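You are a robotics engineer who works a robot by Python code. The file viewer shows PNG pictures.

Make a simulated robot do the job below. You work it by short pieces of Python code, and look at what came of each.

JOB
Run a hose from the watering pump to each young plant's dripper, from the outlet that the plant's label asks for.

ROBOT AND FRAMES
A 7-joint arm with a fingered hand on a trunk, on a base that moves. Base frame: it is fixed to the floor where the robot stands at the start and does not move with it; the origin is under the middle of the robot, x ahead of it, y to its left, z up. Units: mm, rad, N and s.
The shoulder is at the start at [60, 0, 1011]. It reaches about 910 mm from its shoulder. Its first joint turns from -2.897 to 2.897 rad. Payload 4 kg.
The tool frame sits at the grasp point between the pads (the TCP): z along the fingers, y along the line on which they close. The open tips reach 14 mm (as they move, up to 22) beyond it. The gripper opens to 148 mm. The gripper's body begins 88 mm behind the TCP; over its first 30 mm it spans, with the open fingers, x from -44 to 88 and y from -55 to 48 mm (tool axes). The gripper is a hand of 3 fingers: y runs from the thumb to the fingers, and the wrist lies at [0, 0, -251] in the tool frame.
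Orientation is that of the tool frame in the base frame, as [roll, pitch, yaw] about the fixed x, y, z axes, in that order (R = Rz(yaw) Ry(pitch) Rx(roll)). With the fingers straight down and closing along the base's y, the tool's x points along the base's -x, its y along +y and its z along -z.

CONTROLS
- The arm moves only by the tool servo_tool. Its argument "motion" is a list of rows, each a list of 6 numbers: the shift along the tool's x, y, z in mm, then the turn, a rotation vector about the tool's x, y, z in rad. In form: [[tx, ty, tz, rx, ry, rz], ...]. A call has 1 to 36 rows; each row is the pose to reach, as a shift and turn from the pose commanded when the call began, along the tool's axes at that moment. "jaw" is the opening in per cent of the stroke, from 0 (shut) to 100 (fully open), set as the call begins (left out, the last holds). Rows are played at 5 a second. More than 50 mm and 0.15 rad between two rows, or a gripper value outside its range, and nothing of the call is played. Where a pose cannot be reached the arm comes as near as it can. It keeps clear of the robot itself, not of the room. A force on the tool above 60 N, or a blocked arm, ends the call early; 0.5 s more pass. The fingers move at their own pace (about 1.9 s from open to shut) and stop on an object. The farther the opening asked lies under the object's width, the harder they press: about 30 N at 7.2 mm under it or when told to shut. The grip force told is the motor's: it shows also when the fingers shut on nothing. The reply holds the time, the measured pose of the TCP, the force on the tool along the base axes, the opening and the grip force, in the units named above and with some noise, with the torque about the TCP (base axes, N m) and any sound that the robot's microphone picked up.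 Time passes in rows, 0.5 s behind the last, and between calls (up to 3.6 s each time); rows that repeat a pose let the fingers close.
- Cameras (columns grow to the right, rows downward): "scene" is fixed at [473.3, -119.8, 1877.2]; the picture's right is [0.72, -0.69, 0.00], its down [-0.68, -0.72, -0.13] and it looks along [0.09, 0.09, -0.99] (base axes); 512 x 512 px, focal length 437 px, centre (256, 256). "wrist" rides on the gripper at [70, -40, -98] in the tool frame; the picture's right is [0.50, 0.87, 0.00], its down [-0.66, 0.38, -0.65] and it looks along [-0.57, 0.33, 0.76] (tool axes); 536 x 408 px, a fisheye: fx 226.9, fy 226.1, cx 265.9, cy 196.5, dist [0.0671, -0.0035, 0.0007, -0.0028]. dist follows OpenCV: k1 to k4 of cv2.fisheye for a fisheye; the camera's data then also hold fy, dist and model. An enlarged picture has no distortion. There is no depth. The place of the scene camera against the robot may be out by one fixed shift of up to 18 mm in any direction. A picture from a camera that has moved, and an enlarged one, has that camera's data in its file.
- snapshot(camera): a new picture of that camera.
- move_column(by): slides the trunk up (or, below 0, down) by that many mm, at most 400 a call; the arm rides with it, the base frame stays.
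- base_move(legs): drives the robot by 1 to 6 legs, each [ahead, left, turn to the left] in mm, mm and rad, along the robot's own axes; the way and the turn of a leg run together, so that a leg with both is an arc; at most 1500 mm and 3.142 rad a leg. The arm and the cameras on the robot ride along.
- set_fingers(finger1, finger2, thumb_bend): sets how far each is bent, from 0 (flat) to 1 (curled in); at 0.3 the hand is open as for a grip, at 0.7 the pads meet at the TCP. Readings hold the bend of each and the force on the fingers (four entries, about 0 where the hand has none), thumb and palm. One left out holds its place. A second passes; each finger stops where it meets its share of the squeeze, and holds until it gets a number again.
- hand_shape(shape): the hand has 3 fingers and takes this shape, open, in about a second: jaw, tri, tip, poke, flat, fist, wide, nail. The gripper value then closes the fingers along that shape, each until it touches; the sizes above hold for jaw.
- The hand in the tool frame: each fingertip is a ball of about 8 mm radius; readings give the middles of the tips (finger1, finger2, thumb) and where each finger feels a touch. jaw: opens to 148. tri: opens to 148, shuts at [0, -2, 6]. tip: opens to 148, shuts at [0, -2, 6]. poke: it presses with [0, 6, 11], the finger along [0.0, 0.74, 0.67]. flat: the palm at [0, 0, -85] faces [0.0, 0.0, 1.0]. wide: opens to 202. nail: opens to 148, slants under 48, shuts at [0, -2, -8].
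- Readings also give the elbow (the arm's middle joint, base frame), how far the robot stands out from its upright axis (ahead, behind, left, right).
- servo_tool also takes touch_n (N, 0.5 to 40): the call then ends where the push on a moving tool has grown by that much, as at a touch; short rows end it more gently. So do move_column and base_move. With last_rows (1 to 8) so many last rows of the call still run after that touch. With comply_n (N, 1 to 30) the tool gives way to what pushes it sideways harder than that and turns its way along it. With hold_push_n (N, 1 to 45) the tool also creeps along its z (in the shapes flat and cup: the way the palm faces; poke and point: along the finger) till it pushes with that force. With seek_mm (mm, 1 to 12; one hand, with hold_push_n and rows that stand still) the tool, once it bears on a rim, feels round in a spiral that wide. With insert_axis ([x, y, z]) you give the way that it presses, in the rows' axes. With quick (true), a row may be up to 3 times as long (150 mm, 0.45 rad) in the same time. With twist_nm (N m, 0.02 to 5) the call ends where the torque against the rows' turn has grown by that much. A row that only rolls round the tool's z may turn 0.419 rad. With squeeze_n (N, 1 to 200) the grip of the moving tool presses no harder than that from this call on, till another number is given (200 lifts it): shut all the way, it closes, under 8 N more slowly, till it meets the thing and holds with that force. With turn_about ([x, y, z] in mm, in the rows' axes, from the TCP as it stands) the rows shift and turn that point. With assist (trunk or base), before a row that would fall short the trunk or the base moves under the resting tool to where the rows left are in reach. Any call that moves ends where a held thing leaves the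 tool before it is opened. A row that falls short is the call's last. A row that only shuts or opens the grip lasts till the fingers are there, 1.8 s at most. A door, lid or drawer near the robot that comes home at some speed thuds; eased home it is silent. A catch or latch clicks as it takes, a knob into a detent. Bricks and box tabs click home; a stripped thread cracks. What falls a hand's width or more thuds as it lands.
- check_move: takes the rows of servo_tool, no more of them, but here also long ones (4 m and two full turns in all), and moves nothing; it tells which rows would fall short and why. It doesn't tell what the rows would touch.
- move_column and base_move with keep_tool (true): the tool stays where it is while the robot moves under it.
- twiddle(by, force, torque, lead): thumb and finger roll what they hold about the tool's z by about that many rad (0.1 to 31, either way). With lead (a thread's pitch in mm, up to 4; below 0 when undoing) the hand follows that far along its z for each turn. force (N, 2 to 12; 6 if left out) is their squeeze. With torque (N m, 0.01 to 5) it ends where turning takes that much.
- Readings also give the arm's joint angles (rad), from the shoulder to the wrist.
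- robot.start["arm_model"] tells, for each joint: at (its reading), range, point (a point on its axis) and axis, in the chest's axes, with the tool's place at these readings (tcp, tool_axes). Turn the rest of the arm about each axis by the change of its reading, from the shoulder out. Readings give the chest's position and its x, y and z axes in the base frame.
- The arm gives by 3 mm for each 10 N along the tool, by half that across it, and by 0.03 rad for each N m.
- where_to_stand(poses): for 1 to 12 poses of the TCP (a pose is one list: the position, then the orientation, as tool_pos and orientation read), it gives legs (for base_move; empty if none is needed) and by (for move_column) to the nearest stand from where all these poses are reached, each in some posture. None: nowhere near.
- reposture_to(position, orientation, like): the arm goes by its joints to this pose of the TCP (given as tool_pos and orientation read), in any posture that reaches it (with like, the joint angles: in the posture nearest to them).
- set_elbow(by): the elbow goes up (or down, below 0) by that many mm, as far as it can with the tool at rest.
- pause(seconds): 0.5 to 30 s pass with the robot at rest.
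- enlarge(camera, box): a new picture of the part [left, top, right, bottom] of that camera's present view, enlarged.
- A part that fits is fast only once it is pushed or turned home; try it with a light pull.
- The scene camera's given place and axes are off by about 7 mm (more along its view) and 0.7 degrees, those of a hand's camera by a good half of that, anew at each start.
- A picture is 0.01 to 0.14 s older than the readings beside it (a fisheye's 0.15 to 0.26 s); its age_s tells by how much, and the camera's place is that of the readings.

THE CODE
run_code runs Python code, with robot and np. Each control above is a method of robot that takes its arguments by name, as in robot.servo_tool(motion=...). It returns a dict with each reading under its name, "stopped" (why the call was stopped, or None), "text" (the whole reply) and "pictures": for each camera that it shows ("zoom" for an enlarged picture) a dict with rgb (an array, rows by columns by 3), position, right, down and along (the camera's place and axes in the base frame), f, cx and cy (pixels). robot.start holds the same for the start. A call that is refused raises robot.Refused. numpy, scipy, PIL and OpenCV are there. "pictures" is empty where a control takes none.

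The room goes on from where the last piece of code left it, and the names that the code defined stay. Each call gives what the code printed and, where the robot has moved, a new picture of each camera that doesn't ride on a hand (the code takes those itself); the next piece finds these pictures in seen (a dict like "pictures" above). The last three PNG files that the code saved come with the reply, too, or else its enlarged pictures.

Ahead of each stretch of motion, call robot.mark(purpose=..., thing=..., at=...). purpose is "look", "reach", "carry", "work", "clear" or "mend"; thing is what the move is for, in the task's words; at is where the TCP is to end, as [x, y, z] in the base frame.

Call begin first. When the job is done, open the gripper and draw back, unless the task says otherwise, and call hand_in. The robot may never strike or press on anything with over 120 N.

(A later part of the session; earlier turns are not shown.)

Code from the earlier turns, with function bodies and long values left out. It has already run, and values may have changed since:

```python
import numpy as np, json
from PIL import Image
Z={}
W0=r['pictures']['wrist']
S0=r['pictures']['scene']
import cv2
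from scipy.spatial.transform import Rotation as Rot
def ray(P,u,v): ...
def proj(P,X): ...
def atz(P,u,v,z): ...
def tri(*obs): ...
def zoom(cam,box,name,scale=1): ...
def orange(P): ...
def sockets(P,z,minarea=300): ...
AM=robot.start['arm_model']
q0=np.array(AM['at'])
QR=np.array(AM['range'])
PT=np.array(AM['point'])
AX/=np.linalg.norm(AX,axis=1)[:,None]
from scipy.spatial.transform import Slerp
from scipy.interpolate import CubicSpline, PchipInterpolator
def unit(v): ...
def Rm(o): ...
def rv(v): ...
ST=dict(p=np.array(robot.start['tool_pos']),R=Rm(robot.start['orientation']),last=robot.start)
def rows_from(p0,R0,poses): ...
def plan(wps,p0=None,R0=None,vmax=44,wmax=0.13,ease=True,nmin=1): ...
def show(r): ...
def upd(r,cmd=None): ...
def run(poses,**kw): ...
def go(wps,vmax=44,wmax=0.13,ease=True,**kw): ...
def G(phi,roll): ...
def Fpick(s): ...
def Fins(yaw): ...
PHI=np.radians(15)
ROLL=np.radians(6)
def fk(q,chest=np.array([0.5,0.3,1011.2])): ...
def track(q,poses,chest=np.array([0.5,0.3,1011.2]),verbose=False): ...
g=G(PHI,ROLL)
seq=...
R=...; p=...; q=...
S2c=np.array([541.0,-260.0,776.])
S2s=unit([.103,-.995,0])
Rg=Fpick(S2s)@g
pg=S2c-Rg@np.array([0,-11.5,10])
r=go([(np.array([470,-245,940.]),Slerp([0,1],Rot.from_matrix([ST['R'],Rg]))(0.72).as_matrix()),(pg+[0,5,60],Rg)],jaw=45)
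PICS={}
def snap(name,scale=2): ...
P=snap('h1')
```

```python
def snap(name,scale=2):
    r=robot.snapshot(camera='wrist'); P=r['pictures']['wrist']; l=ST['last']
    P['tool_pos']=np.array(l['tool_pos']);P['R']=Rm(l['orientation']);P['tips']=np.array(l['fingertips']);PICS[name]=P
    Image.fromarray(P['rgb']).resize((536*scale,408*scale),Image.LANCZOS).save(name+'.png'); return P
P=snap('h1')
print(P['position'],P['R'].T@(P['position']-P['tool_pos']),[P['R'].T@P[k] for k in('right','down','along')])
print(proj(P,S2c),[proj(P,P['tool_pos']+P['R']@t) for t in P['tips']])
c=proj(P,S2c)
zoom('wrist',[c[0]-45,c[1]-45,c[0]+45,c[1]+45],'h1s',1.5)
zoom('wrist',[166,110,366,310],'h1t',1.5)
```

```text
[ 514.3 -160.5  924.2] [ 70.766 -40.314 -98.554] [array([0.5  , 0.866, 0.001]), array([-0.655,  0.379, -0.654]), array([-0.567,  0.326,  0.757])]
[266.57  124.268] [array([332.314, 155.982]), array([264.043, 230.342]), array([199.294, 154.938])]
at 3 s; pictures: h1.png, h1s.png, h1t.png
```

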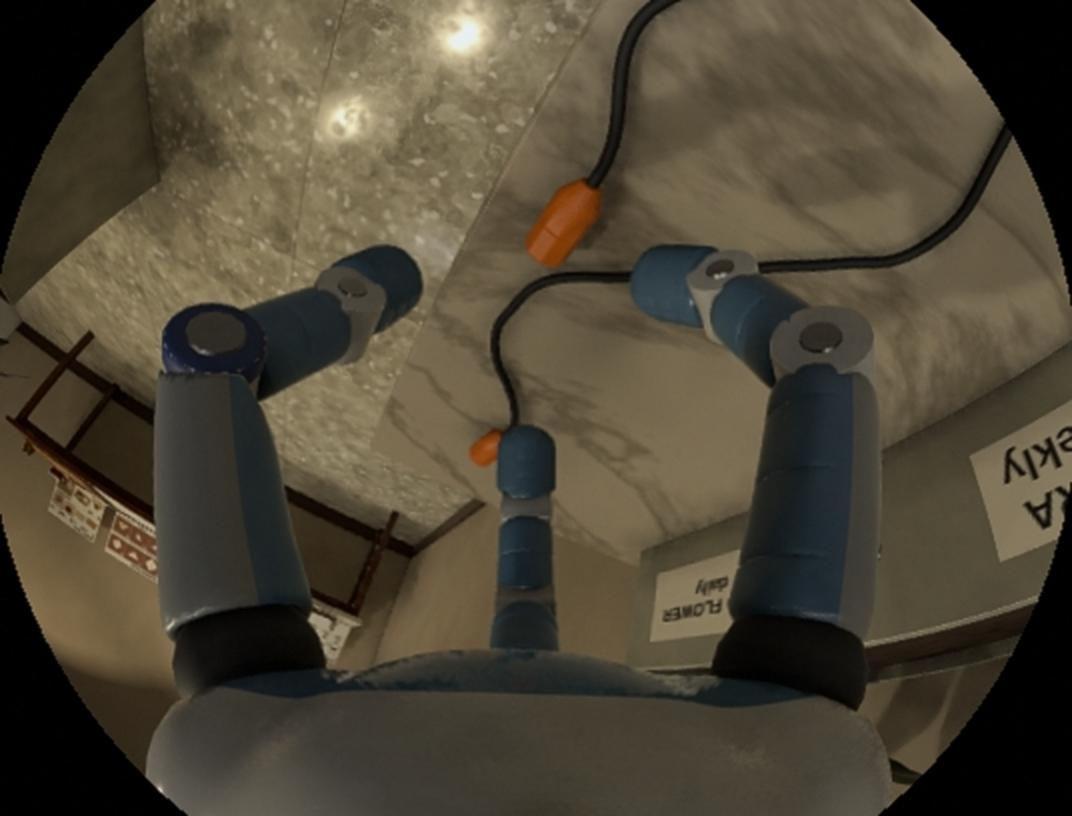

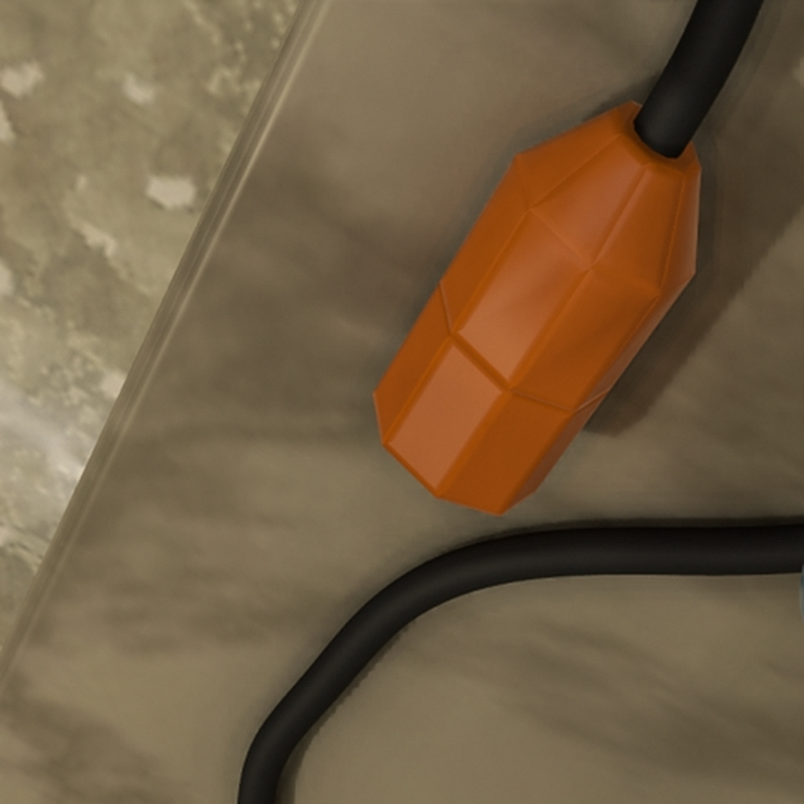

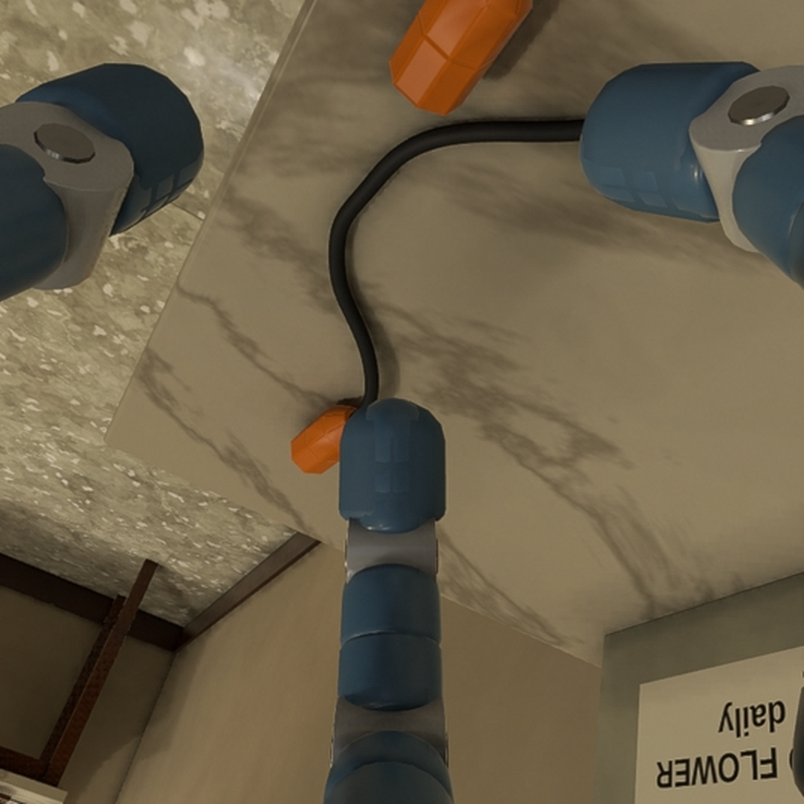

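```python
def tag(P):
    l=ST['last']; P['tool_pos']=np.array(l['tool_pos']);P['R']=Rm(l['orientation']);P['tips']=np.array(l['fingertips']); return P
for n in('h1s','h1t'): tag(Z[n])
for P_ in [W0]+[Z[n] for n in('wa','wb','wc','f1','th')]:
    P_['tool_pos']=np.array(robot.start['tool_pos']);P_['R']=Rm(robot.start['orientation']);P_['tips']=np.array(robot.start['fingertips'])
P=PICS['h1']
ims=[]
for i,c in enumerate([(335,143),(263,228),(195,140)]):
    Q=tag(zoom('wrist',[c[0]-35,c[1]-35,c[0]+35,c[1]+35],'h1tip%d'%i)); ims.append(Q['rgb'])
    print(proj(Q,Q['tool_pos']+Q['R']@Q['tips'][i]),Q['f'])
Image.fromarray(np.hstack(ims)).save('tips.png')
zoom('wrist',[310,260,410,360],'h1l',1.5); tag(Z['h1l'])
zoom('wrist',[470,190,536,290],'h1m',1.5); tag(Z['h1m'])
Image.fromarray(np.hstack(ims)).save('tips.png')
```

```text
[226.214 377.849] 1498.9
[276.064 279.014] 1680.3
[322.569 392.271] 1485.5
at 3 s; pictures: h1l.png, h1m.png, tips.png
```

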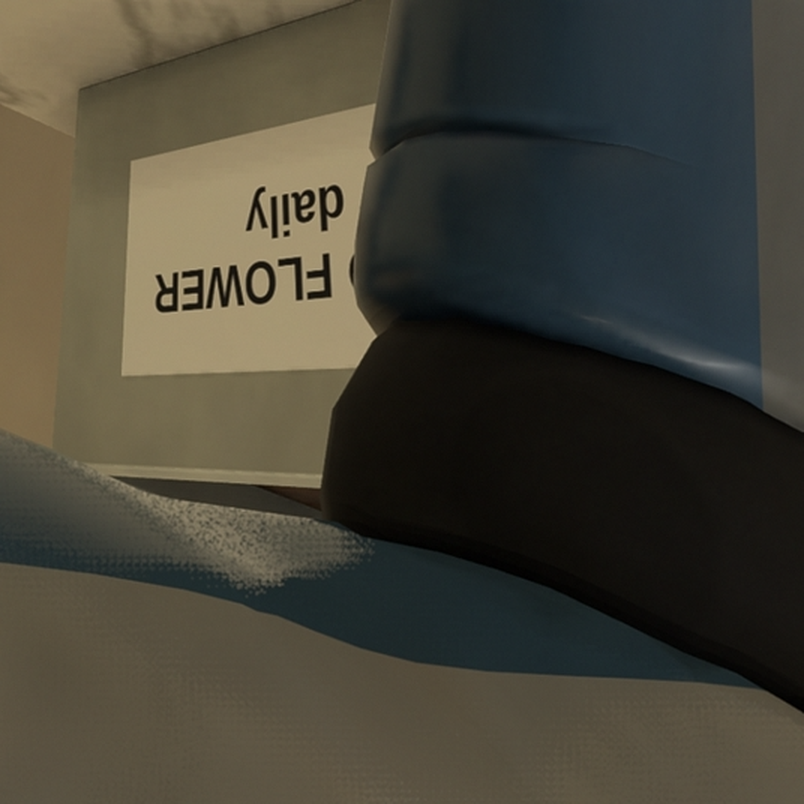

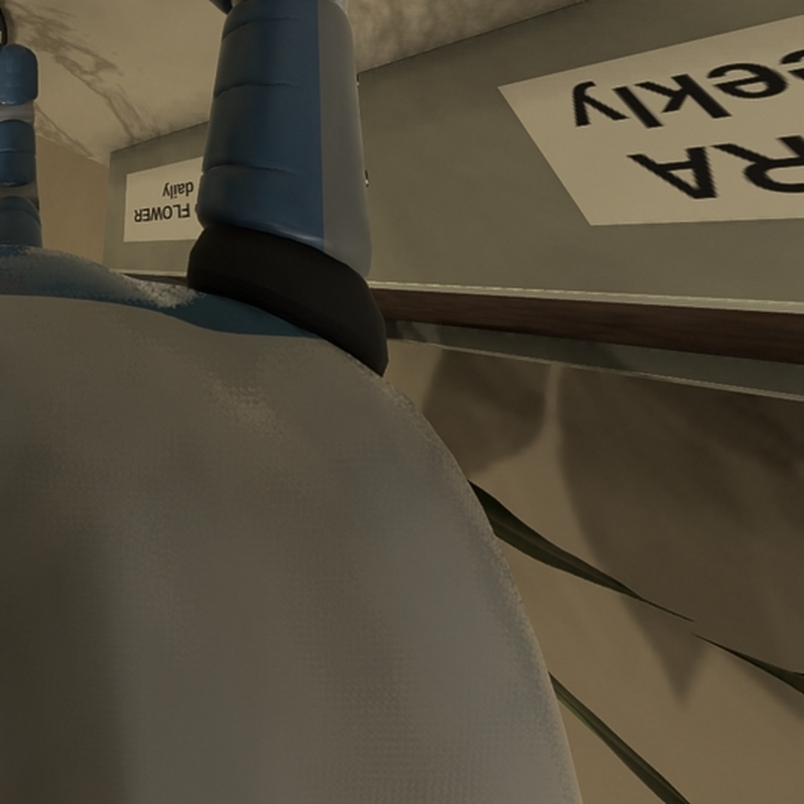

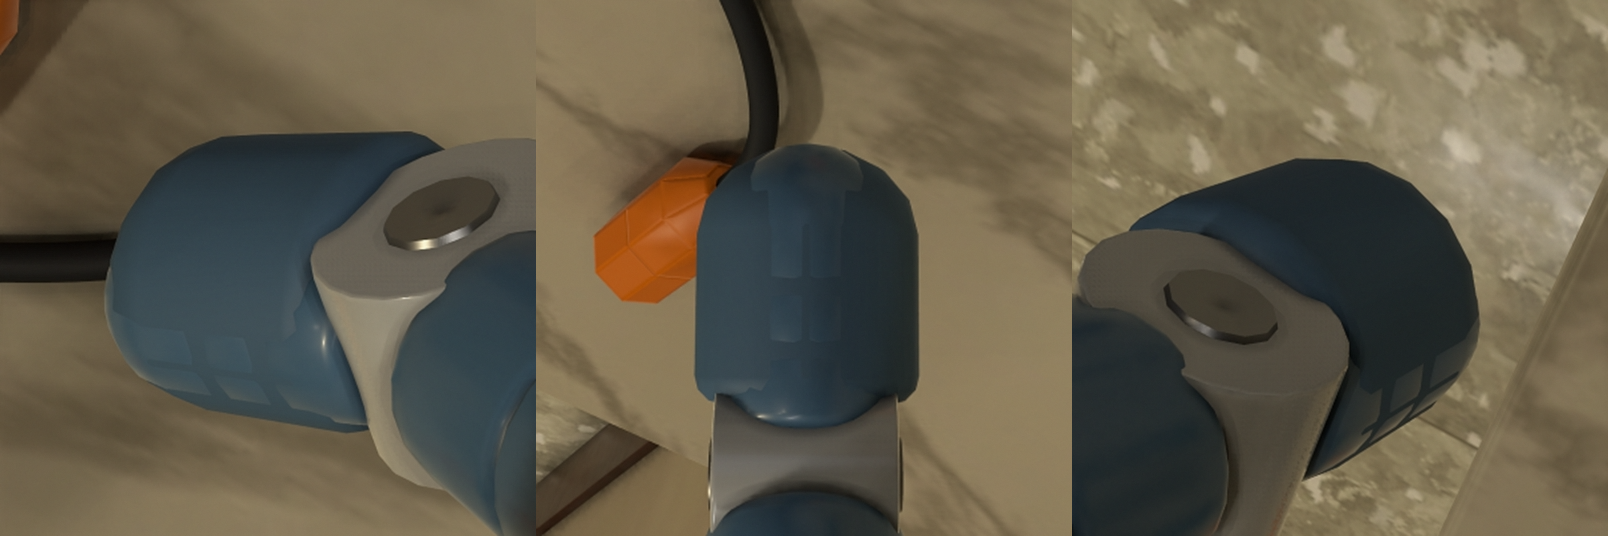

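```python
def projN(P,X):
    d=np.asarray(X,float)-P['position']; c=d@np.c_[P['right'],P['down'],P['along']]
    if P.get('model')=='fisheye':
        r=np.hypot(c[...,0],c[...,1])+1e-12; th=np.arctan2(r,c[...,2]); k=P['dist']
        td=th*(1+k[0]*th**2+k[1]*th**4+k[2]*th**6+k[3]*th**8)
        return np.stack([P['cx']+P['f']*td*c[...,0]/r,P['cy']+P['fy']*td*c[...,1]/r],-1)
    return np.stack([P['cx']+P['f']*c[...,0]/c[...,2],P['cy']+P.get('fy',P['f'])*c[...,1]/c[...,2]],-1)
def rect(P,xr,yr,z,res=1.):
    xs=np.arange(xr[1],xr[0],-res);ys=np.arange(yr[1],yr[0],-res)
    Y,X=np.meshgrid(ys,xs); W=np.stack([X,Y,np.full_like(X,z)],-1); uv=projN(P,W).astype(np.float32)
    return cv2.remap(P['rgb'],uv[...,0]-.5,uv[...,1]-.5,cv2.INTER_CUBIC),W
print([proj(W0,W0['tool_pos']+W0['R']@t) for t in W0['tips']])
for n,b in dict(h1a=[280,0,420,140],h1b=[370,20,510,160],h1c=[250,140,390,280]).items(): tag(zoom('wrist',b,n))
a=rect(Z['mid'],(480,800),(-560,0),767,.7)[0]; b=rect(PICS['h1'],(480,800),(-560,0),767,.7)[0]; c=rect(Z['wb'],(480,800),(-560,0),767,.7)[0]
Image.fromarray(np.vstack([a,b,c])).save('rect.png')
A=Image.fromarray(Z['e2']['rgb'][90:210,20:140]).resize((720,720),Image.BICUBIC); B=Image.fromarray(Z['wb']['rgb'][125:245,370:490]).resize((720,720),Image.BICUBIC)
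Image.fromarray(np.hstack([np.array(A),np.array(B)])).save('s2v.png')
```

```text
[array([402.859, 125.204]), array([269.014, 262.893]), array([134.472, 125.206])]
at 3 s; pictures: h1c.png, rect.png, s2v.png
```

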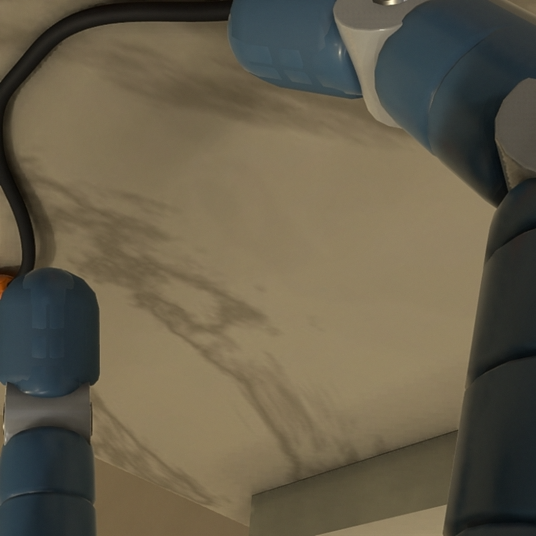

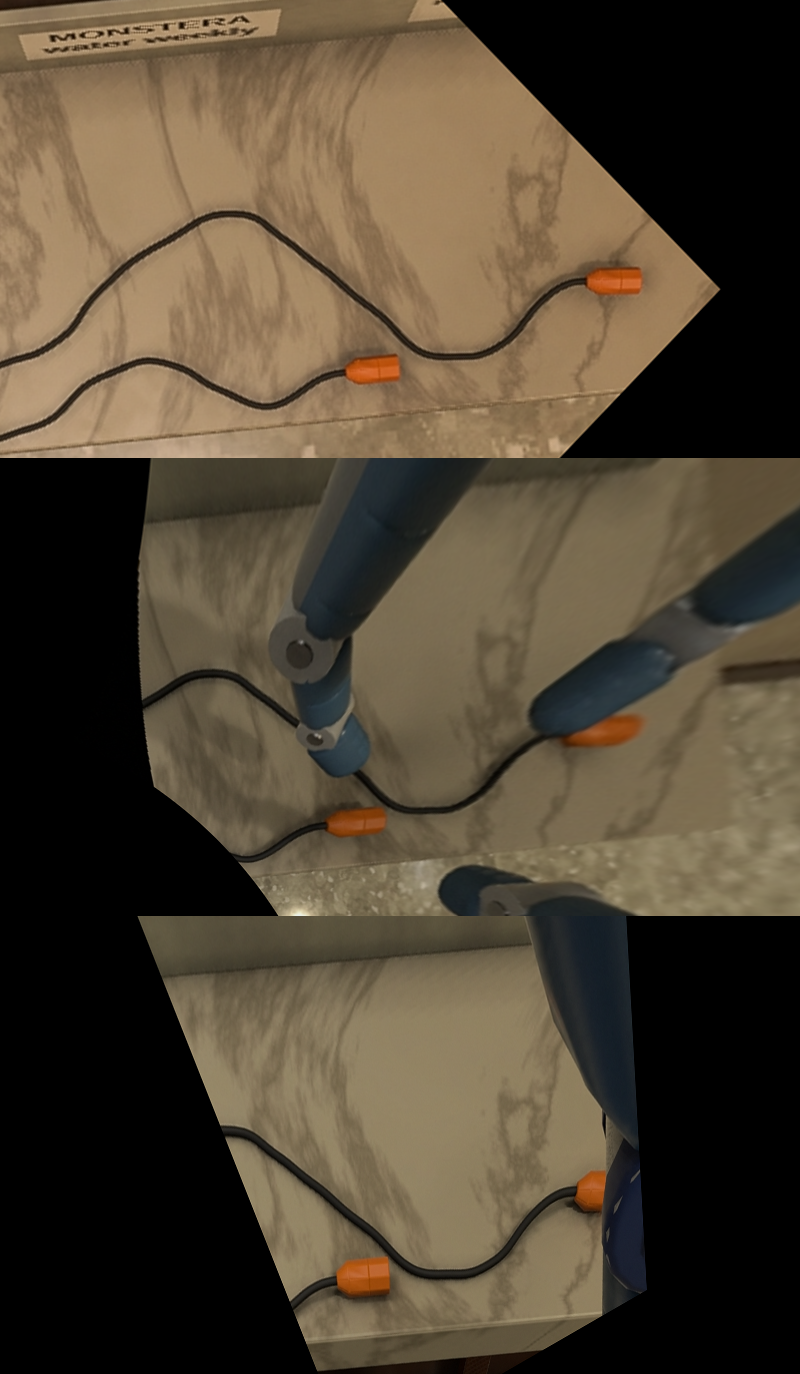

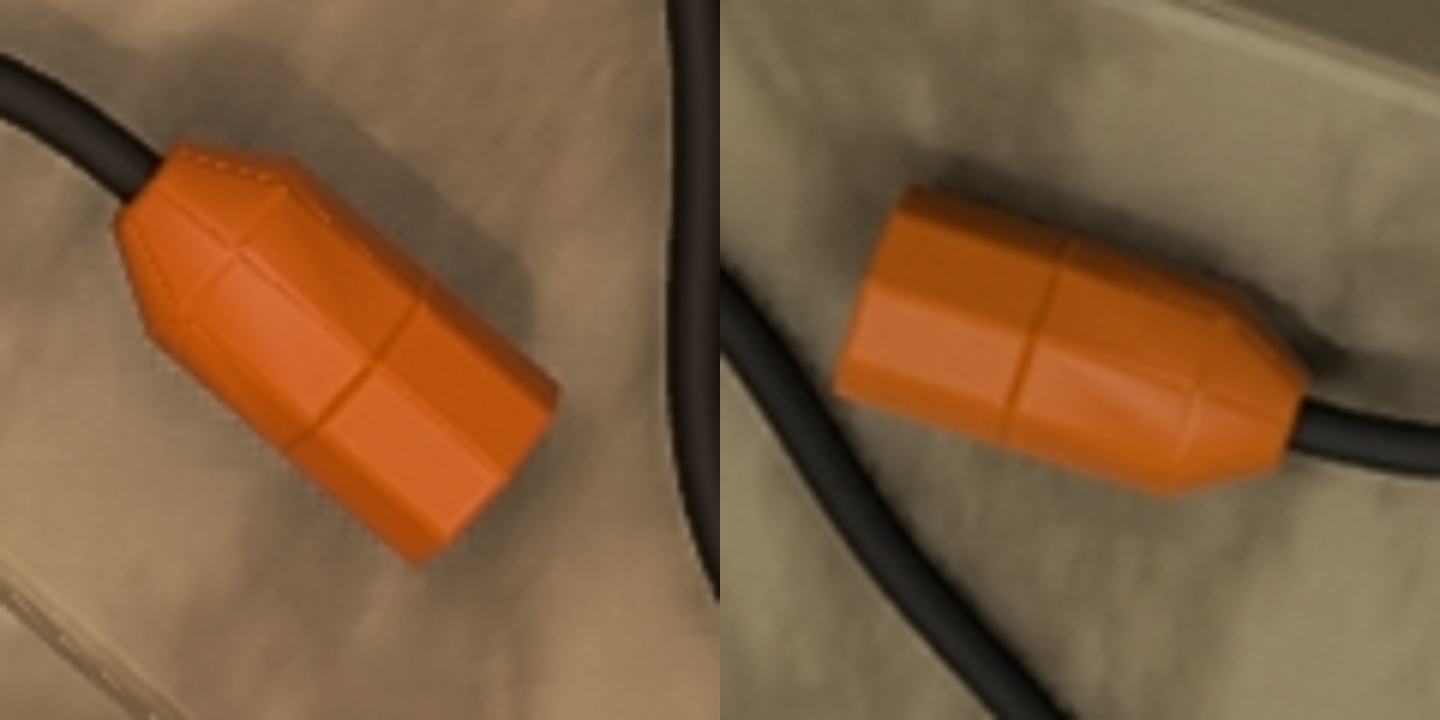

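```python
from scipy.optimize import least_squares
from scipy.ndimage import gaussian_filter
def gray(im):
    g_=np.log(im.astype(np.float32).mean(2)+8); return (gaussian_filter(g_,1.2)-gaussian_filter(g_,9)).astype(np.float32)
def valid(im):
    f=im.astype(float); r,g_,b=f[...,0],f[...,1],f[...,2]
    m=(r>45)&(r>1.2*b)&(r<1.6*g_); return cv2.erode(m.astype(np.uint8),np.ones((9,9)))>0
XR,YR,RES=(440,790),(-560,330),.7
def matches(Pref,Ps,z=767,step=22,h=22,srch=32,thr=.8,polyok=None):
    A,W=rect(Pref,XR,YR,z,RES); ga=gray(A); va=valid(A); out={}
    for nm,P in Ps.items():
        B,_=rect(P,XR,YR,z,RES); gb=gray(B); vb=valid(B)
        for i in range(h+srch,A.shape[0]-h-srch,step):
            for j in range(h+srch,A.shape[1]-h-srch,step):
                X=W[i,j]
                if X[0]<506.6-0.105*(X[1]+244.5)+18 or X[0]>752-0.09*X[1]-25: continue
                if va[i-h:i+h+1,j-h:j+h+1].mean()<.99: continue
                t=ga[i-h:i+h+1,j-h:j+h+1]
                if t.std()<.018: continue
                c=cv2.matchTemplate(gb[i-h-srch:i+h+srch+1,j-h-srch:j+h+srch+1],t,cv2.TM_CCOEFF_NORMED)
                a,b=np.unravel_index(c.argmax(),c.shape)
                if c[a,b]<thr or min(a,b)<2 or max(a,b)>2*srch-2: continue
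                ii,jj=i+a-srch,j+b-srch
                if vb[ii-h:ii+h+1,jj-h:jj+h+1].mean()<.99: continue
                H=np.array([[c[a+1,b]+c[a-1,b]-2*c[a,b],(c[a+1,b+1]+c[a-1,b-1]-c[a+1,b-1]-c[a-1,b+1])/4],[0,c[a,b+1]+c[a,b-1]-2*c[a,b]]]);H[1,0]=H[0,1]
                if np.linalg.eigvalsh(-H)[0]<.006: continue
                d=-np.linalg.solve(H,[(c[a+1,b]-c[a-1,b])/2,(c[a,b+1]-c[a,b-1])/2])
                Xb=W[ii,jj]-RES*np.array([d[0],d[1],0])
                out.setdefault((i,j),[(Pref,*proj(Pref,X))]).append((P,*proj(P,Xb)))
    return out
M=matches(Z['mid'],{n:Z[n] for n in('wa','wb','wc','h1a','h1b','h1c','h1t')}|{'W0':W0})
print(len(M),sum(len(v)-1 for v in M.values()), sum(any(o[0]['position'][2]<1000 for o in v) for v in M.values()))
OBS=[(v,'table',.5) for v in M.values()]
k=1/1.5
man={'mBR':[(Z['lab1'],397,422),(Z['wc'],266,85),(Z['h1m'],499*k,86*k)],
'mTR':[(Z['lab1'],433,402),(Z['wc'],240,165),(Z['h1m'],590*k,225*k)],
'mBL':[(Z['lab1'],81,161),(Z['wc'],496,140)],'mTL':[(Z['lab1'],100,125),(Z['wc'],489,219)],
'fBL':[(Z['lab2'],54,113),(Z['wb'],270,443)],'fTL':[(Z['lab2'],102,97),(Z['wb'],231,529)],
'fBR':[(Z['lab2'],383,384),(Z['h1l'],131*k,161*k)],'fTR':[(Z['lab2'],449,385),(Z['h1l'],121*k,376*k)],
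'dl':[(Z['pump'],111,194),(Z['wa'],253,429)],'wk':[(Z['pump'],204,269),(Z['wa'],176,414)],'mo':[(Z['pump'],297,346),(Z['wa'],95,398)],
'mon':[(Z['lab1'],337,180),(Z['wc'],343,290)],
's2seamT':[(Z['e2'],20+375/6,90+360/6),(Z['h1s'],511*k,388*k),(Z['wb'],370+(1005-720)/6,125+441/6)],
's2seamL':[(Z['e2'],20+313/6,90+428/6),(Z['h1s'],452*k,333*k),(Z['wb'],370+(1030-720)/6,125+340/6)],
's2frontT':[(Z['e2'],20+507/6,90+481/6),(Z['h1s'],437*k,496*k)],
's2frontL':[(Z['e2'],20+445/6,90+543/6),(Z['h1s'],385*k,445*k),(Z['wb'],370+(868-720)/6,125+283/6)],
's2tapT':[(Z['e2'],20+237/6,90+250/6),(Z['h1s'],589*k,267*k)],
's2tapL':[(Z['e2'],20+180/6,90+311/6),(Z['h1s'],530*k,208*k),(Z['wb'],370+(1198-720)/6,125+395/6)],
}
OBS+=[(v,n,.4) for n,v in man.items()]
CAL=dict(w=np.zeros(6),s=np.zeros(6))
def corr(P,cal=None):
    cal=cal or CAL; Q=dict(P)
    if 'R' in P:
        R=P['R'];dR=R@rv(cal['w'][3:])@R.T;Q['position']=P['position']+R@cal['w'][:3]
    else:
        dR=rv(cal['s'][3:]);Q['position']=P['position']+cal['s'][:3]
    for k_ in('right','down','along'):Q[k_]=dR@P[k_]
    return Q
def bundle(OBS,extra=None,ztab=None):
    pre=[]
    for v,n,sg in OBS:
        rs=[ray(*o) for o in v]
        pre.append((np.array([r[0] for r in rs]),np.array([r[1] for r in rs]),[o[0].get('R') for o in v],n,sg))
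    def pts(x,full=False):
        dw,ds=rv(x[3:6]),rv(x[9:12]);res=[];out={}
        for O,D,Rs,n,sg in pre:
            o=np.array([O[i]+(x[6:9] if R is None else R@x[:3]) for i,R in enumerate(Rs)])
            d=np.array([ds@D[i] if R is None else R@dw@R.T@D[i] for i,R in enumerate(Rs)])
            Mx=np.eye(3)-d[:,:,None]*d[:,None,:];A=Mx.sum(0);b=np.einsum('nij,nj->i',Mx,o)
            if n=='table':A[2,2]+=4;b[2]+=4*x[12]
            X=np.linalg.solve(A,b);e=np.einsum('nij,nj->ni',Mx,X-o);res.append(e.ravel()/sg)
            if n=='table':res.append([2*(X[2]-x[12])/sg])
            else: out[n]=(X,np.linalg.norm(e,axis=1))
        if full:return out
        res.append(np.r_[x[:3]/3,x[3:6]/.005,x[6:9]/11,x[9:12]/.008])
        if ztab is not None:res.append([(x[12]-ztab)/.3])
        if extra:res.append(extra(x))
        return np.concatenate(res)
    s=least_squares(pts,np.r_[CAL['w'],CAL['s'],767.],loss='soft_l1',x_scale=np.r_[[1]*3,[.002]*3,[1]*3,[.002]*3,1])
    x=s.x;CAL['w'],CAL['s'],CAL['z']=x[:6],x[6:12],x[12]
    sd=np.sqrt(np.diag(np.linalg.inv(s.jac.T@s.jac)))
    print('wrist',x[:3],x[3:6]*1000,'sd',sd[:3],sd[3:6]*1000);print('scene',x[6:9],x[9:12]*1000,'table',x[12],sd[12],'rms',np.sqrt(np.mean(s.fun**2)))
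    return pts(x,True)
PTS=bundle(OBS)
for n,v in PTS.items():print(n,*v)
for i in range(3):
    Q=corr(Z['h1tip%d'%i]);print(proj(Q,Q['tool_pos']+Q['R']@Q['tips'][i]))
```

```text
190 243 7
wrist [-10.4     4.864   0.114] [8.866 5.253 0.661] sd [1.601 0.941 2.986] [0.684 1.06  4.147]
scene [  5.027  -0.741 -21.3  ] [ 3.641 -3.08   1.335] table 763.1553361587657 3.2973672411631245 rms 1.3484575895365631
mBR [ 772.117 -185.517  792.188] [0.337 0.362 0.258]
mTR [ 771.369 -186.09   851.394] [0.232 0.317 0.089]
mBL [755.254 -19.223 792.114] [0.389 0.389]
mTL [755.347 -19.395 850.938] [0.095 0.095]
fBL [ 780.101 -274.447  792.557] [0.223 0.223]
fTL [ 781.459 -274.289  850.329] [0.015 0.015]
fBR [ 797.523 -440.791  792.353] [0.135 0.135]
fTR [ 797.417 -440.639  851.432] [0.136 0.136]
dl [754.285 244.897 889.804] [0.106 0.106]
wk [760.895 184.529 889.538] [0.098 0.098]
mo [766.839 123.752 889.403] [0.043 0.043]
mon [790.158 -99.749 902.142] [0.245 0.245]
s2seamT [ 549.301 -255.907  783.584] [0.636 0.777 0.47 ]
s2seamL [ 542.512 -257.313  778.989] [0.261 0.202 0.107]
s2frontT [ 550.634 -270.764  780.593] [0.169 0.169]
s2frontL [ 543.913 -270.875  778.65 ] [0.36  0.337 0.283]
s2tapT [ 547.656 -243.209  781.224] [0.064 0.064]
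s2tapL [ 541.14  -243.518  779.24 ] [0.225 0.078 0.157]
[277.35  258.599]
[292.907 212.153]
[314.345 272.309]
at 3 s; pictures: none, as the robot has not moved
```

```python
DIRS=np.array([[np.sqrt(3)/2,.5,0],[-np.sqrt(3)/2,.5,0],[0,-1,0]])
SIL=[(Z['h1tip0'],0,41.2,[(222,137),(190,147),(157,170),(132,207),(114,240),(105,300),(110,335),(135,373),(175,398)]),
(Z['h1tip1'],1,41.2,[(161,245),(170,200),(199,167),(229,152),(271,144),(314,152),(349,170),(374,197),(382,240)]),
(Z['h1tip2'],2,41.2,[(u-1072,v) for u,v in[(1295,159),(1335,158),(1370,163),(1412,184),(1447,218),(1470,265),(1479,315),(1470,360),(1452,385)]]),
(Z['f1'],0,82,[(u/1.5,v/1.5) for u,v in[(166,370),(172,340),(195,312),(225,293),(262,286),(300,291),(335,312),(358,340)]]),
(Z['th'],1,82,[(u/1.5,v/1.5) for u,v in[(305,180),(318,130),(345,105),(375,88),(400,86),(430,95),(462,120),(480,150),(485,190)]]),
(W0,2,82,[(u/2,v/2) for u,v in[(197,218),(210,200),(230,187),(250,185),(270,192),(283,208),(286,228)]])]
CAM0=np.array([70.,-40,-98])
def silpre():
    out=[]
    for P,i,r_,uv in SIL:
        B=np.c_[P['right'],P['down'],P['along']]; D=np.array([B.T@ray(P,u,v)[1] for u,v in uv]); out.append((i,r_,D))
    return out
Bn=np.mean([P_['R'].T@np.c_[P_['right'],P_['down'],P_['along']] for P_ in(W0,PICS['h1'])],0); Bn=Rot.from_matrix(Bn).as_matrix()
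print(Bn,[P_['R'].T@(P_['position']-P_['tool_pos']) for P_ in(W0,PICS['h1'])])
CAM0=np.array([70.,-40.5,-98.5])
SP=silpre()
def silres(w,t):
    res=[]
    for i,r_,D in SP:
        C=DIRS[i]*(r_+t[0 if r_<60 else 3])+[0,0,6+t[1 if r_<60 else 4]]; d=D@(rv(w[3:])@Bn).T
        res.append(np.linalg.norm(np.cross(C-CAM0-w[:3],d),axis=1)-t[2])
    return np.concatenate(res)
f=lambda x:np.r_[silres(x[:6],x[6:])/.5,x[:3]/5,x[3:6]/.006,(x[6:]-[0,0,9.5,0,0])/2]
s=least_squares(f,np.r_[np.zeros(6),0,0,9.5,0,0],x_scale=np.r_[[1]*3,[.002]*3,[1]*5]);print(s.x,np.sqrt(np.diag(np.linalg.inv(s.jac.T@s.jac))),np.sqrt(np.mean(s.fun**2)))
TP=s.x[6:]
print(silres(s.x[:6],TP).round(1))
# residual check of table matches
bad=0
for v in M.values():
    X=[atz(corr(o[0]),o[1],o[2],CAL['z']) for o in v]
    e=max(np.linalg.norm(x-X[0]) for x in X)
    bad+=e>3
print('bad',bad,len(M))
```

```text
[[ 0.499 -0.656 -0.566]
 [ 0.867  0.379  0.325]
 [ 0.001 -0.653  0.758]] [array([ 69.269, -42.231, -98.694]), array([ 70.766, -40.314, -98.554])]
[-6.726  5.516  3.633 -0.     0.001 -0.003  1.413  0.224 10.72  -0.476
 -0.805] [1.282 0.884 2.258 0.004 0.003 0.002 0.842 1.387 0.251 1.558 1.386] 0.757091859230209
[ 0.   0.3  0.4  0.   0.2  0.2  0.3 -0.1 -0.8 -0.6  0.   0.  -0.2 -0.2
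 -0.3 -0.1  0.1 -0.7 -0.5 -0.4 -0.   0.1  0.2  0.1  0.2  0.1 -0.3 -0.1
  0.5  0.4  0.1 -0.5 -0.7 -0.2  1.3 -0.5 -0.  -0.2  0.3  0.3  0.  -0.2
 -0.2 -0.4  1.   0.  -0.2 -0.1  0.4  0.5  0.4]
bad 5 190
at 3 s; pictures: none, as the robot has not moved
```

```python
CAM0=np.array([70.,-40.2,-98.3])
def corr(P,cal=None):
    cal=cal or CAL; Q=dict(P)
    if 'R' in P:
        B=np.c_[P['right'],P['down'],P['along']]; Rc=Rot.from_matrix(B@Bn.T).as_matrix()
        R=Rot.from_matrix([Rc,P['R']]).mean().as_matrix()
        p=.5*(P['tool_pos']+P['position']-Rc@CAM0)
        B=R@rv(cal['w'][3:])@Bn; Q['position']=p+R@(CAM0+cal['w'][:3]); Q['Rt']=R;Q['pt']=p
        Q['right'],Q['down'],Q['along']=B.T
    else:
        dR=rv(cal['s'][3:]);Q['position']=P['position']+cal['s'][:3]
        for k_ in('right','down','along'):Q[k_]=dR@P[k_]
    return Q
Z0=dict(w=np.zeros(6),s=np.zeros(6))
def bundle(OBS,ztab=None):
    views={};pre=[]
    for v,n,sg in OBS:
        O=[];D=[];V=[]
        for P,u,w in v:
            Q=corr(P,Z0);o,d=ray(Q,u,w)
            if 'R' in P:
                key=tuple(P['tool_pos']);views.setdefault(key,(len(views),Q['pt'],Q['Rt']));V.append(views[key][0]);D.append(views[key][2].T@d)
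            else: V.append(-1);D.append(d);so=o
        pre.append((np.array(V),np.array(D),n,sg))
    VV=sorted(views.values(),key=lambda a:a[0]);nv=len(VV)
    idx=np.concatenate([[i]*len(p[0]) for i,p in enumerate(pre)]);V=np.concatenate([p[0] for p in pre]);D=np.concatenate([p[1] for p in pre])
    tab=np.array([p[2]=='table' for p in pre]);sg=np.array([p[3] for p in pre]);so=np.array(S0['position'])
    def pts(x,full=False):
        dw=rv(x[3:6]);e=x[18:].reshape(nv,6)
        Rv=[rv(e[i,3:])@VV[i][2] for i in range(nv)]
        Os=np.array([VV[i][1]+e[i,:3]+Rv[i]@(CAM0+x[:3]) for i in range(nv)]+[so+x[6:9]]);Rs=np.array([R@dw for R in Rv]+[rv(x[9:12])])
        o=Os[V];d=np.einsum('nij,nj->ni',Rs[V],D);Mx=np.eye(3)-d[:,:,None]*d[:,None,:]
        A=np.zeros((len(pre),3,3));b=np.zeros((len(pre),3));np.add.at(A,idx,Mx);np.add.at(b,idx,np.einsum('nij,nj->ni',Mx,o))
        A[tab,2,2]+=4;b[tab,2]+=4*x[12];X=np.linalg.solve(A,b[...,None])[...,0];er=np.einsum('nij,nj->ni',Mx,X[idx]-o)
        if full:return {p[2]:(X[i],np.linalg.norm(er[idx==i],axis=1)) for i,p in enumerate(pre) if p[2]!='table'}
        res=[(er/sg[idx,None]).ravel(),2*(X[tab,2]-x[12])/sg[tab],x[:3]/5,x[3:6]/.006,x[6:9]/12,x[9:12]/.01,silres(x[:6],x[13:18])/.7,(x[13:18]-[1,0,10.5,1,0])/1.2,(e/[.7,.7,.5,.0015,.0015,.0015]).ravel()]
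        if ztab is not None:res.append([(x[12]-ztab)/.4])
        return np.concatenate(res)
    s=least_squares(pts,np.r_[CAL['w'],CAL['s'],CAL['z'],TP,np.zeros(6*nv)],loss='soft_l1',x_scale=np.r_[[1]*3,[.002]*3,[1]*3,[.002]*3,[1]*6,([.5]*3+[.001]*3)*nv])
    x=s.x;CAL['w'],CAL['s'],CAL['z']=x[:6],x[6:12],x[12]
    sd=np.sqrt(np.diag(np.linalg.inv(s.jac.T@s.jac)))
    print('wrist',x[:3],x[3:6]*1000,'sd',sd[:3],sd[3:6]*1000);print('scene',x[6:9],x[9:12]*1000,'table',x[12],sd[12],'tip',x[13:18],'rms',np.sqrt(np.mean(s.fun**2)));print(x[18:].reshape(nv,6)*[1,1,1,1e3,1e3,1e3])
    return pts(x,True)
def rematch(ref,names,**kw):
    cs={n:corr(Z[n]) for n in names}; cr=corr(Z[ref]); back={id(v):Z[n] for n,v in cs.items()}; back[id(cr)]=Z[ref]
    m=matches(cr,cs,z=CAL['z'],**kw); return [([(back[id(o[0])],o[1],o[2]) for o in v],'table',.7) for v in m.values()]
TOB=rematch('mid',['wa','wb','wc','h1a','h1b','h1c','h1t'],srch=10,h=18,step=20,thr=.75)+rematch('e2',['wb','h1a','h1c','h1t'],srch=10,h=16,step=14,thr=.75)+rematch('wb',['h1a','h1b','h1c','h1t'],srch=10,h=16,step=16,thr=.75)
print(len(TOB),sum(any(o[0]['position'][2]<1000 for o in v[0]) for v in TOB))
PTS=bundle(TOB+[(v,n,.4) for n,v in man.items()])
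for n,v in PTS.items():print(n,*v)
```

```text
360 176
wrist [-5.36   5.417  0.122] [ 8.285  3.602 -1.283] sd [0.658 0.507 1.29 ] [1.455 1.339 2.154]
scene [-2.749  3.159 -9.809] [ 4.908 -9.853  2.475] table 758.2460066134146 1.2817568508359634 tip [ 2.216  0.183 10.786  1.62  -0.44 ] rms 0.21165177823228318
[[ 0.358 -0.283  0.145  0.471  0.163  0.351]
 [-0.346  0.27  -0.13   0.134  1.114 -0.832]]
mBR [ 776.628 -180.949  787.924] [0.379 0.402 0.307]
mTR [ 775.411 -181.578  848.304] [0.287 0.257 0.068]
mBL [759.323 -11.967 787.9  ] [0.429 0.429]
mTL [759.013 -12.283 847.793] [0.193 0.193]
fBL [ 784.799 -271.291  788.365] [0.148 0.148]
fTL [ 785.766 -271.203  847.153] [0.056 0.056]
fBR [ 802.499 -440.501  788.328] [0.051 0.051]
fTR [ 802.083 -440.227  848.513] [0.118 0.118]
dl [757.444 256.4   887.474] [0.23 0.23]
wk [764.236 195.013 887.174] [0.035 0.035]
mo [770.345 133.214 887.008] [0.095 0.095]
mon [794.152 -93.977 899.894] [0.178 0.178]
s2seamT [ 549.931 -252.844  779.264] [0.438 0.868 0.519]
s2seamL [ 543.034 -254.271  774.624] [0.091 0.214 0.205]
s2frontT [ 551.221 -267.641  776.76 ] [0.087 0.087]
s2frontL [ 544.453 -268.027  774.345] [0.021 0.15  0.131]
s2tapT [ 548.195 -239.721  777.206] [0.18 0.18]
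s2tapL [ 541.644 -240.271  774.811] [0.188 0.236 0.088]
at 3 s; pictures: none, as the robot has not moved
```

```python
Q=corr(Z['h1s'])
vs={0:[(374,395),(385,445),(437,496),(502,514),(537,490)],1:[(440,285),(452,333),(511,388),(575,411),(606,395)],2:[(517,155),(530,208),(589,267),(657,297),(697,272)]}
def sockfit(x):
    front=x[:3];s_=np.array([np.cos(x[3])*np.cos(x[4]),np.sin(x[3])*np.cos(x[4]),np.sin(x[4])]);l=unit(np.cross([0,0,1],s_));up=np.cross(s_,l);res=[]
    for j,t in enumerate([0,x[7],x[8]]):
        for k_,uv in zip([2,1,0,-1,-2],vs[j]):
            a=x[5]+k_*np.pi/4;X=front-s_*t+x[6]*(np.cos(a)*up-np.sin(a)*l);res+=list(proj(Q,X)-np.array(uv)/1.5)
    res.append((front[2]-s_[2]*14-x[6]-CAL['z'])*10)
    return np.array(res)
s=least_squares(sockfit,[551,-268,767.5,-1.47,0,0,9.5,14,28]);print(s.x,np.sqrt(np.mean(s.fun**2)))
x=s.x;s_=np.array([np.cos(x[3]),np.sin(x[3]),0])
for t in(34,36,38,40):print(t,proj(Q,x[:3]-s_*t)*1.5)
for n in('e1','e2'):
    for s__ in sockets(corr(Z[n]),767.7): print(n,s__)
```

```text
[ 551.471 -267.718  767.98    -1.465    0.022   -0.005    9.419   13.531
   27.458] 1.187068222052143
34 [646.296 157.209]
36 [659.408 137.426]
38 [672.778 117.253]
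40 [686.414  96.678]
e1 {'c': array([597.277, 289.888]), 's': array([-0.01,  1.  ]), 't': (np.float64(-20.909454494693637), np.float64(19.127727961717234)), 'w': (np.float64(-9.21335453385717), np.float64(9.277854191329714))}
e1 {'c': array([505.767, 174.135]), 's': array([-0.1  ,  0.995]), 't': (np.float64(-20.237515131383287), np.float64(18.395505591614373)), 'w': (np.float64(-9.324039223095744), np.float64(9.322846342543219))}
e2 {'c': array([ 549.355, -251.299]), 's': array([ 0.106, -0.994]), 't': (np.float64(-19.737338418797293), np.float64(17.922333376083955)), 'w': (np.float64(-9.414722533256693), np.float64(9.38745786892735))}
e2 {'c': array([ 611.163, -418.354]), 's': array([ 0.025, -1.   ]), 't': (np.float64(-20.537149828156757), np.float64(18.778319284071003)), 'w': (np.float64(-9.467689567235716), np.float64(9.385840291436416))}
at 3 s; pictures: none, as the robot has not moved
```

```python
PHI=np.radians(15);ROLL=np.radians(-2);g=G(PHI,ROLL)
S2f=np.array([551.5,-267.7,767.7]);S2s=unit([.106,-.994,0])
def grasp_pose(front,s_,gap=2.0,t=16.5,rf=9.,h=0.):
    F=Fpick(s_);R=F@g
    mid=R@np.array([0,rf/2,6])            # middle between the two finger balls
    tgt=front+F[:,0]*t+F[:,1]*(9.4+8+gap); tgt[2]=CAL['z']+8.3+rf*.866*np.sin(PHI)+h
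    return tgt-mid,R
pg,Rg=grasp_pose(S2f,S2s);print(pg)
robot.mark(purpose='reach',thing='short hose, dripper end',at=pg.tolist())
r=robot.set_fingers(finger1=.693,finger2=.693);show(r);upd(r)
P=snap('h2')
tag(zoom('wrist',[200,80,380,260],'h2z',1.5))
Q=corr(Z['h2z']);print([proj(Q,Q['pt']+Q['Rt']@t)*1.5 for t in Q['tips']])
```

```text
[ 564.201 -248.232  774.204]
time: 4.7
tool_pos: [553.0, -251.8, 843.7]
orientation: [-3.03, 0.261, 1.674]
contact_force: [-0.7, 0.6, -0.7]
mean force: [-0.16, 0.03, -0.23]
ft_torque: [-0.01, 0.04, 0.03]
opening: 31.6
grip_force: 0.0
shape: fingers
bend: [0.69, 0.69, 0.52]
finger forces: [0.0, 0.0, 0.1, 0.0, 0.0, 0.0]
fingertips: [[9.0, 4.7, 6.1], [-8.2, 5.1, 5.8], [0.1, -41.3, 6.2]]
joint angles: [-0.059, 0.846, -0.66, 1.41, 0.234, 0.984, -0.625]
elbow: [330.5, -7.8, 1212.3]
trunk travel left (down, up): [-446.0, 144.0]
robot x, y, heading: [-0.3, -2.0, -0.002]
stands out: [629.0, 285.0, 318.0, 290.0]
chest position: [0.6, 0.3, 1010.7]
chest axes: [[1.0, 0.0, -0.0001], [0.0, 1.0, 0.0], [0.0001, 0.0, 1.0]]
meas-cmd [-0.183 -0.336 -0.745] [ 0.     0.007 -0.002]
[array([334.808, 418.455]), array([276.208, 504.206]), array([ -5.398, 316.281])]
at 5 s; pictures: scene, h2.png, h2z.png
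```

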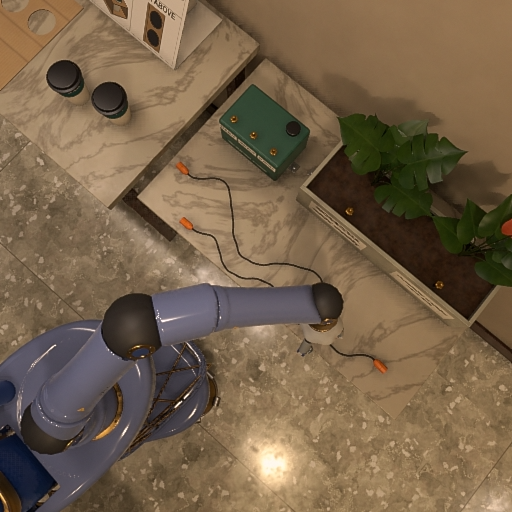

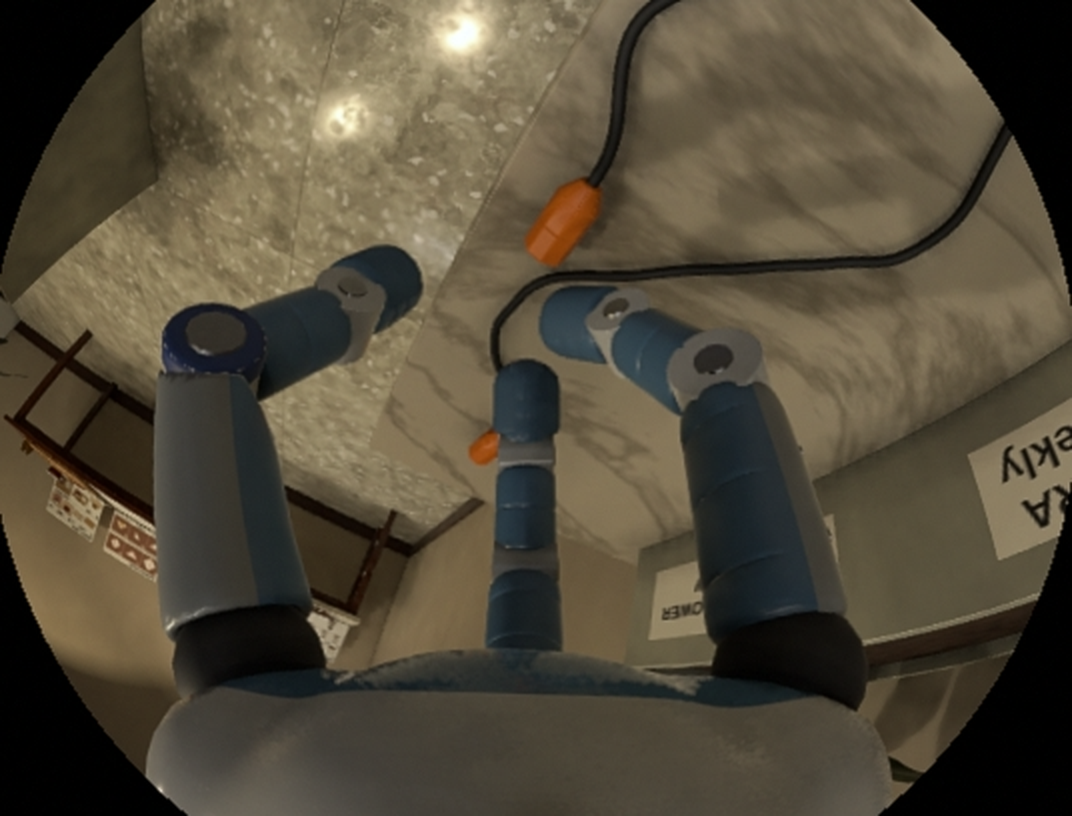

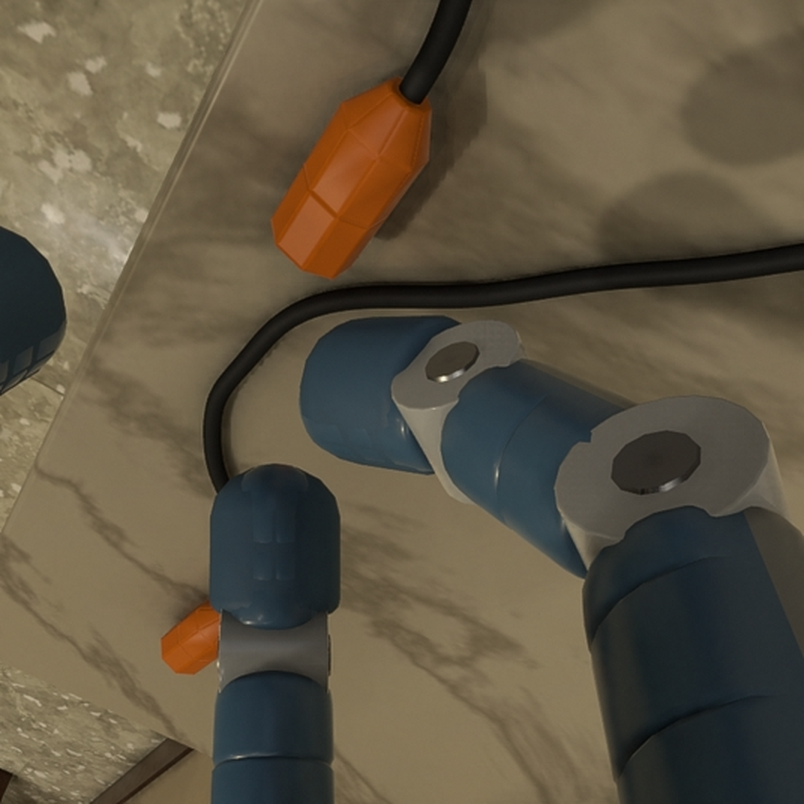

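```python
def toolray(P,u,v):
    Q=corr(P);o,d=ray(Q,u,v);return Q['Rt'].T@(o-Q['pt']),Q['Rt'].T@d
def inplane(P,u,v,i,off=0):
    o,d=toolray(P,u,v);n=np.cross(DIRS[i],[0,0,1]);n=n*np.sign(n@o);X=o+d*(off-n@o)/(n@d);return np.array([X@DIRS[i],X[2]])
def ballfit(P,uv,i):
    rs=[toolray(P,u,v) for u,v in uv]
    f=lambda x:[np.linalg.norm(np.cross(DIRS[i]*x[0]+[0,0,x[1]]-o,d))-x[2] for o,d in rs]
    return least_squares(f,[40,6,10]).x
k=1/1.5
c1=[(u*k,v*k) for u,v in[(362,318),(335,327),(315,345),(303,375),(301,400),(305,425),(318,446),(345,461)]]
c2=[(u*k,v*k) for u,v in[(210,515),(215,497),(232,477),(255,467),(277,464),(298,468),(318,480),(335,497),(340,517)]]
print('f1 shut',ballfit(Z['h2z'],c1,0))
for P_,i,r_,uv in SIL:
    if i!=1:print(i,r_,ballfit(P_,uv,i))
for off in(9,):
    print('shut',inplane(Z['h2z'],452*k,360*k,0,off),inplane(Z['h2z'],655*k,461*k,0,off+1))
    print('41',inplane(Z['h1tip0'],440,210,0,off),inplane(PICS['h1'],410,168.5,0,off+1),inplane(Z['h1tip2'],1222-1072,305,2,off),inplane(PICS['h1'],107,165.5,2,off+1))
    print('82',inplane(Z['f1'],273*k,375*k,0,off),inplane(Z['f1'],332*k,548*k,0,off+1))
# pad grid point on finger1/thumb and finger2
print('pad f1 r41',inplane(Z['h1tip0'],200,372,0,0),'thumb',inplane(Z['h1tip2'],1425-1072,398,2,0))
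```

```text
f1 shut [16.195  8.495 10.431]
0 41.2 [43.176  7.355 10.433]
2 41.2 [43.032  7.015 10.4  ]
0 82 [  15.891 -122.25    70.638]
2 82 [  16.315 -126.033   72.737]
shut [29.335 -7.714] [ 43.332 -38.324]
41 [ 54.142 -10.527] [ 60.606 -43.596] [ 47.511 -14.058] [ 62.95  -43.824]
82 [ 77.396 -14.765] [ 65.896 -46.835]
pad f1 r41 [37.547 -1.968] thumb [34.436 -0.294]
at 5 s; pictures: none, as the robot has not moved
```

```python
P=snap('h2b');print(P['age_s'],P['position'])
tag(zoom('wrist',[200,80,380,260],'h2zb',1.5))
r=robot.snapshot(camera='wrist');print(r['text'])
```

```text
0.231 [ 514.1 -160.6  924.4]
taken
at 5 s; pictures: h2b.png, h2zb.png
```

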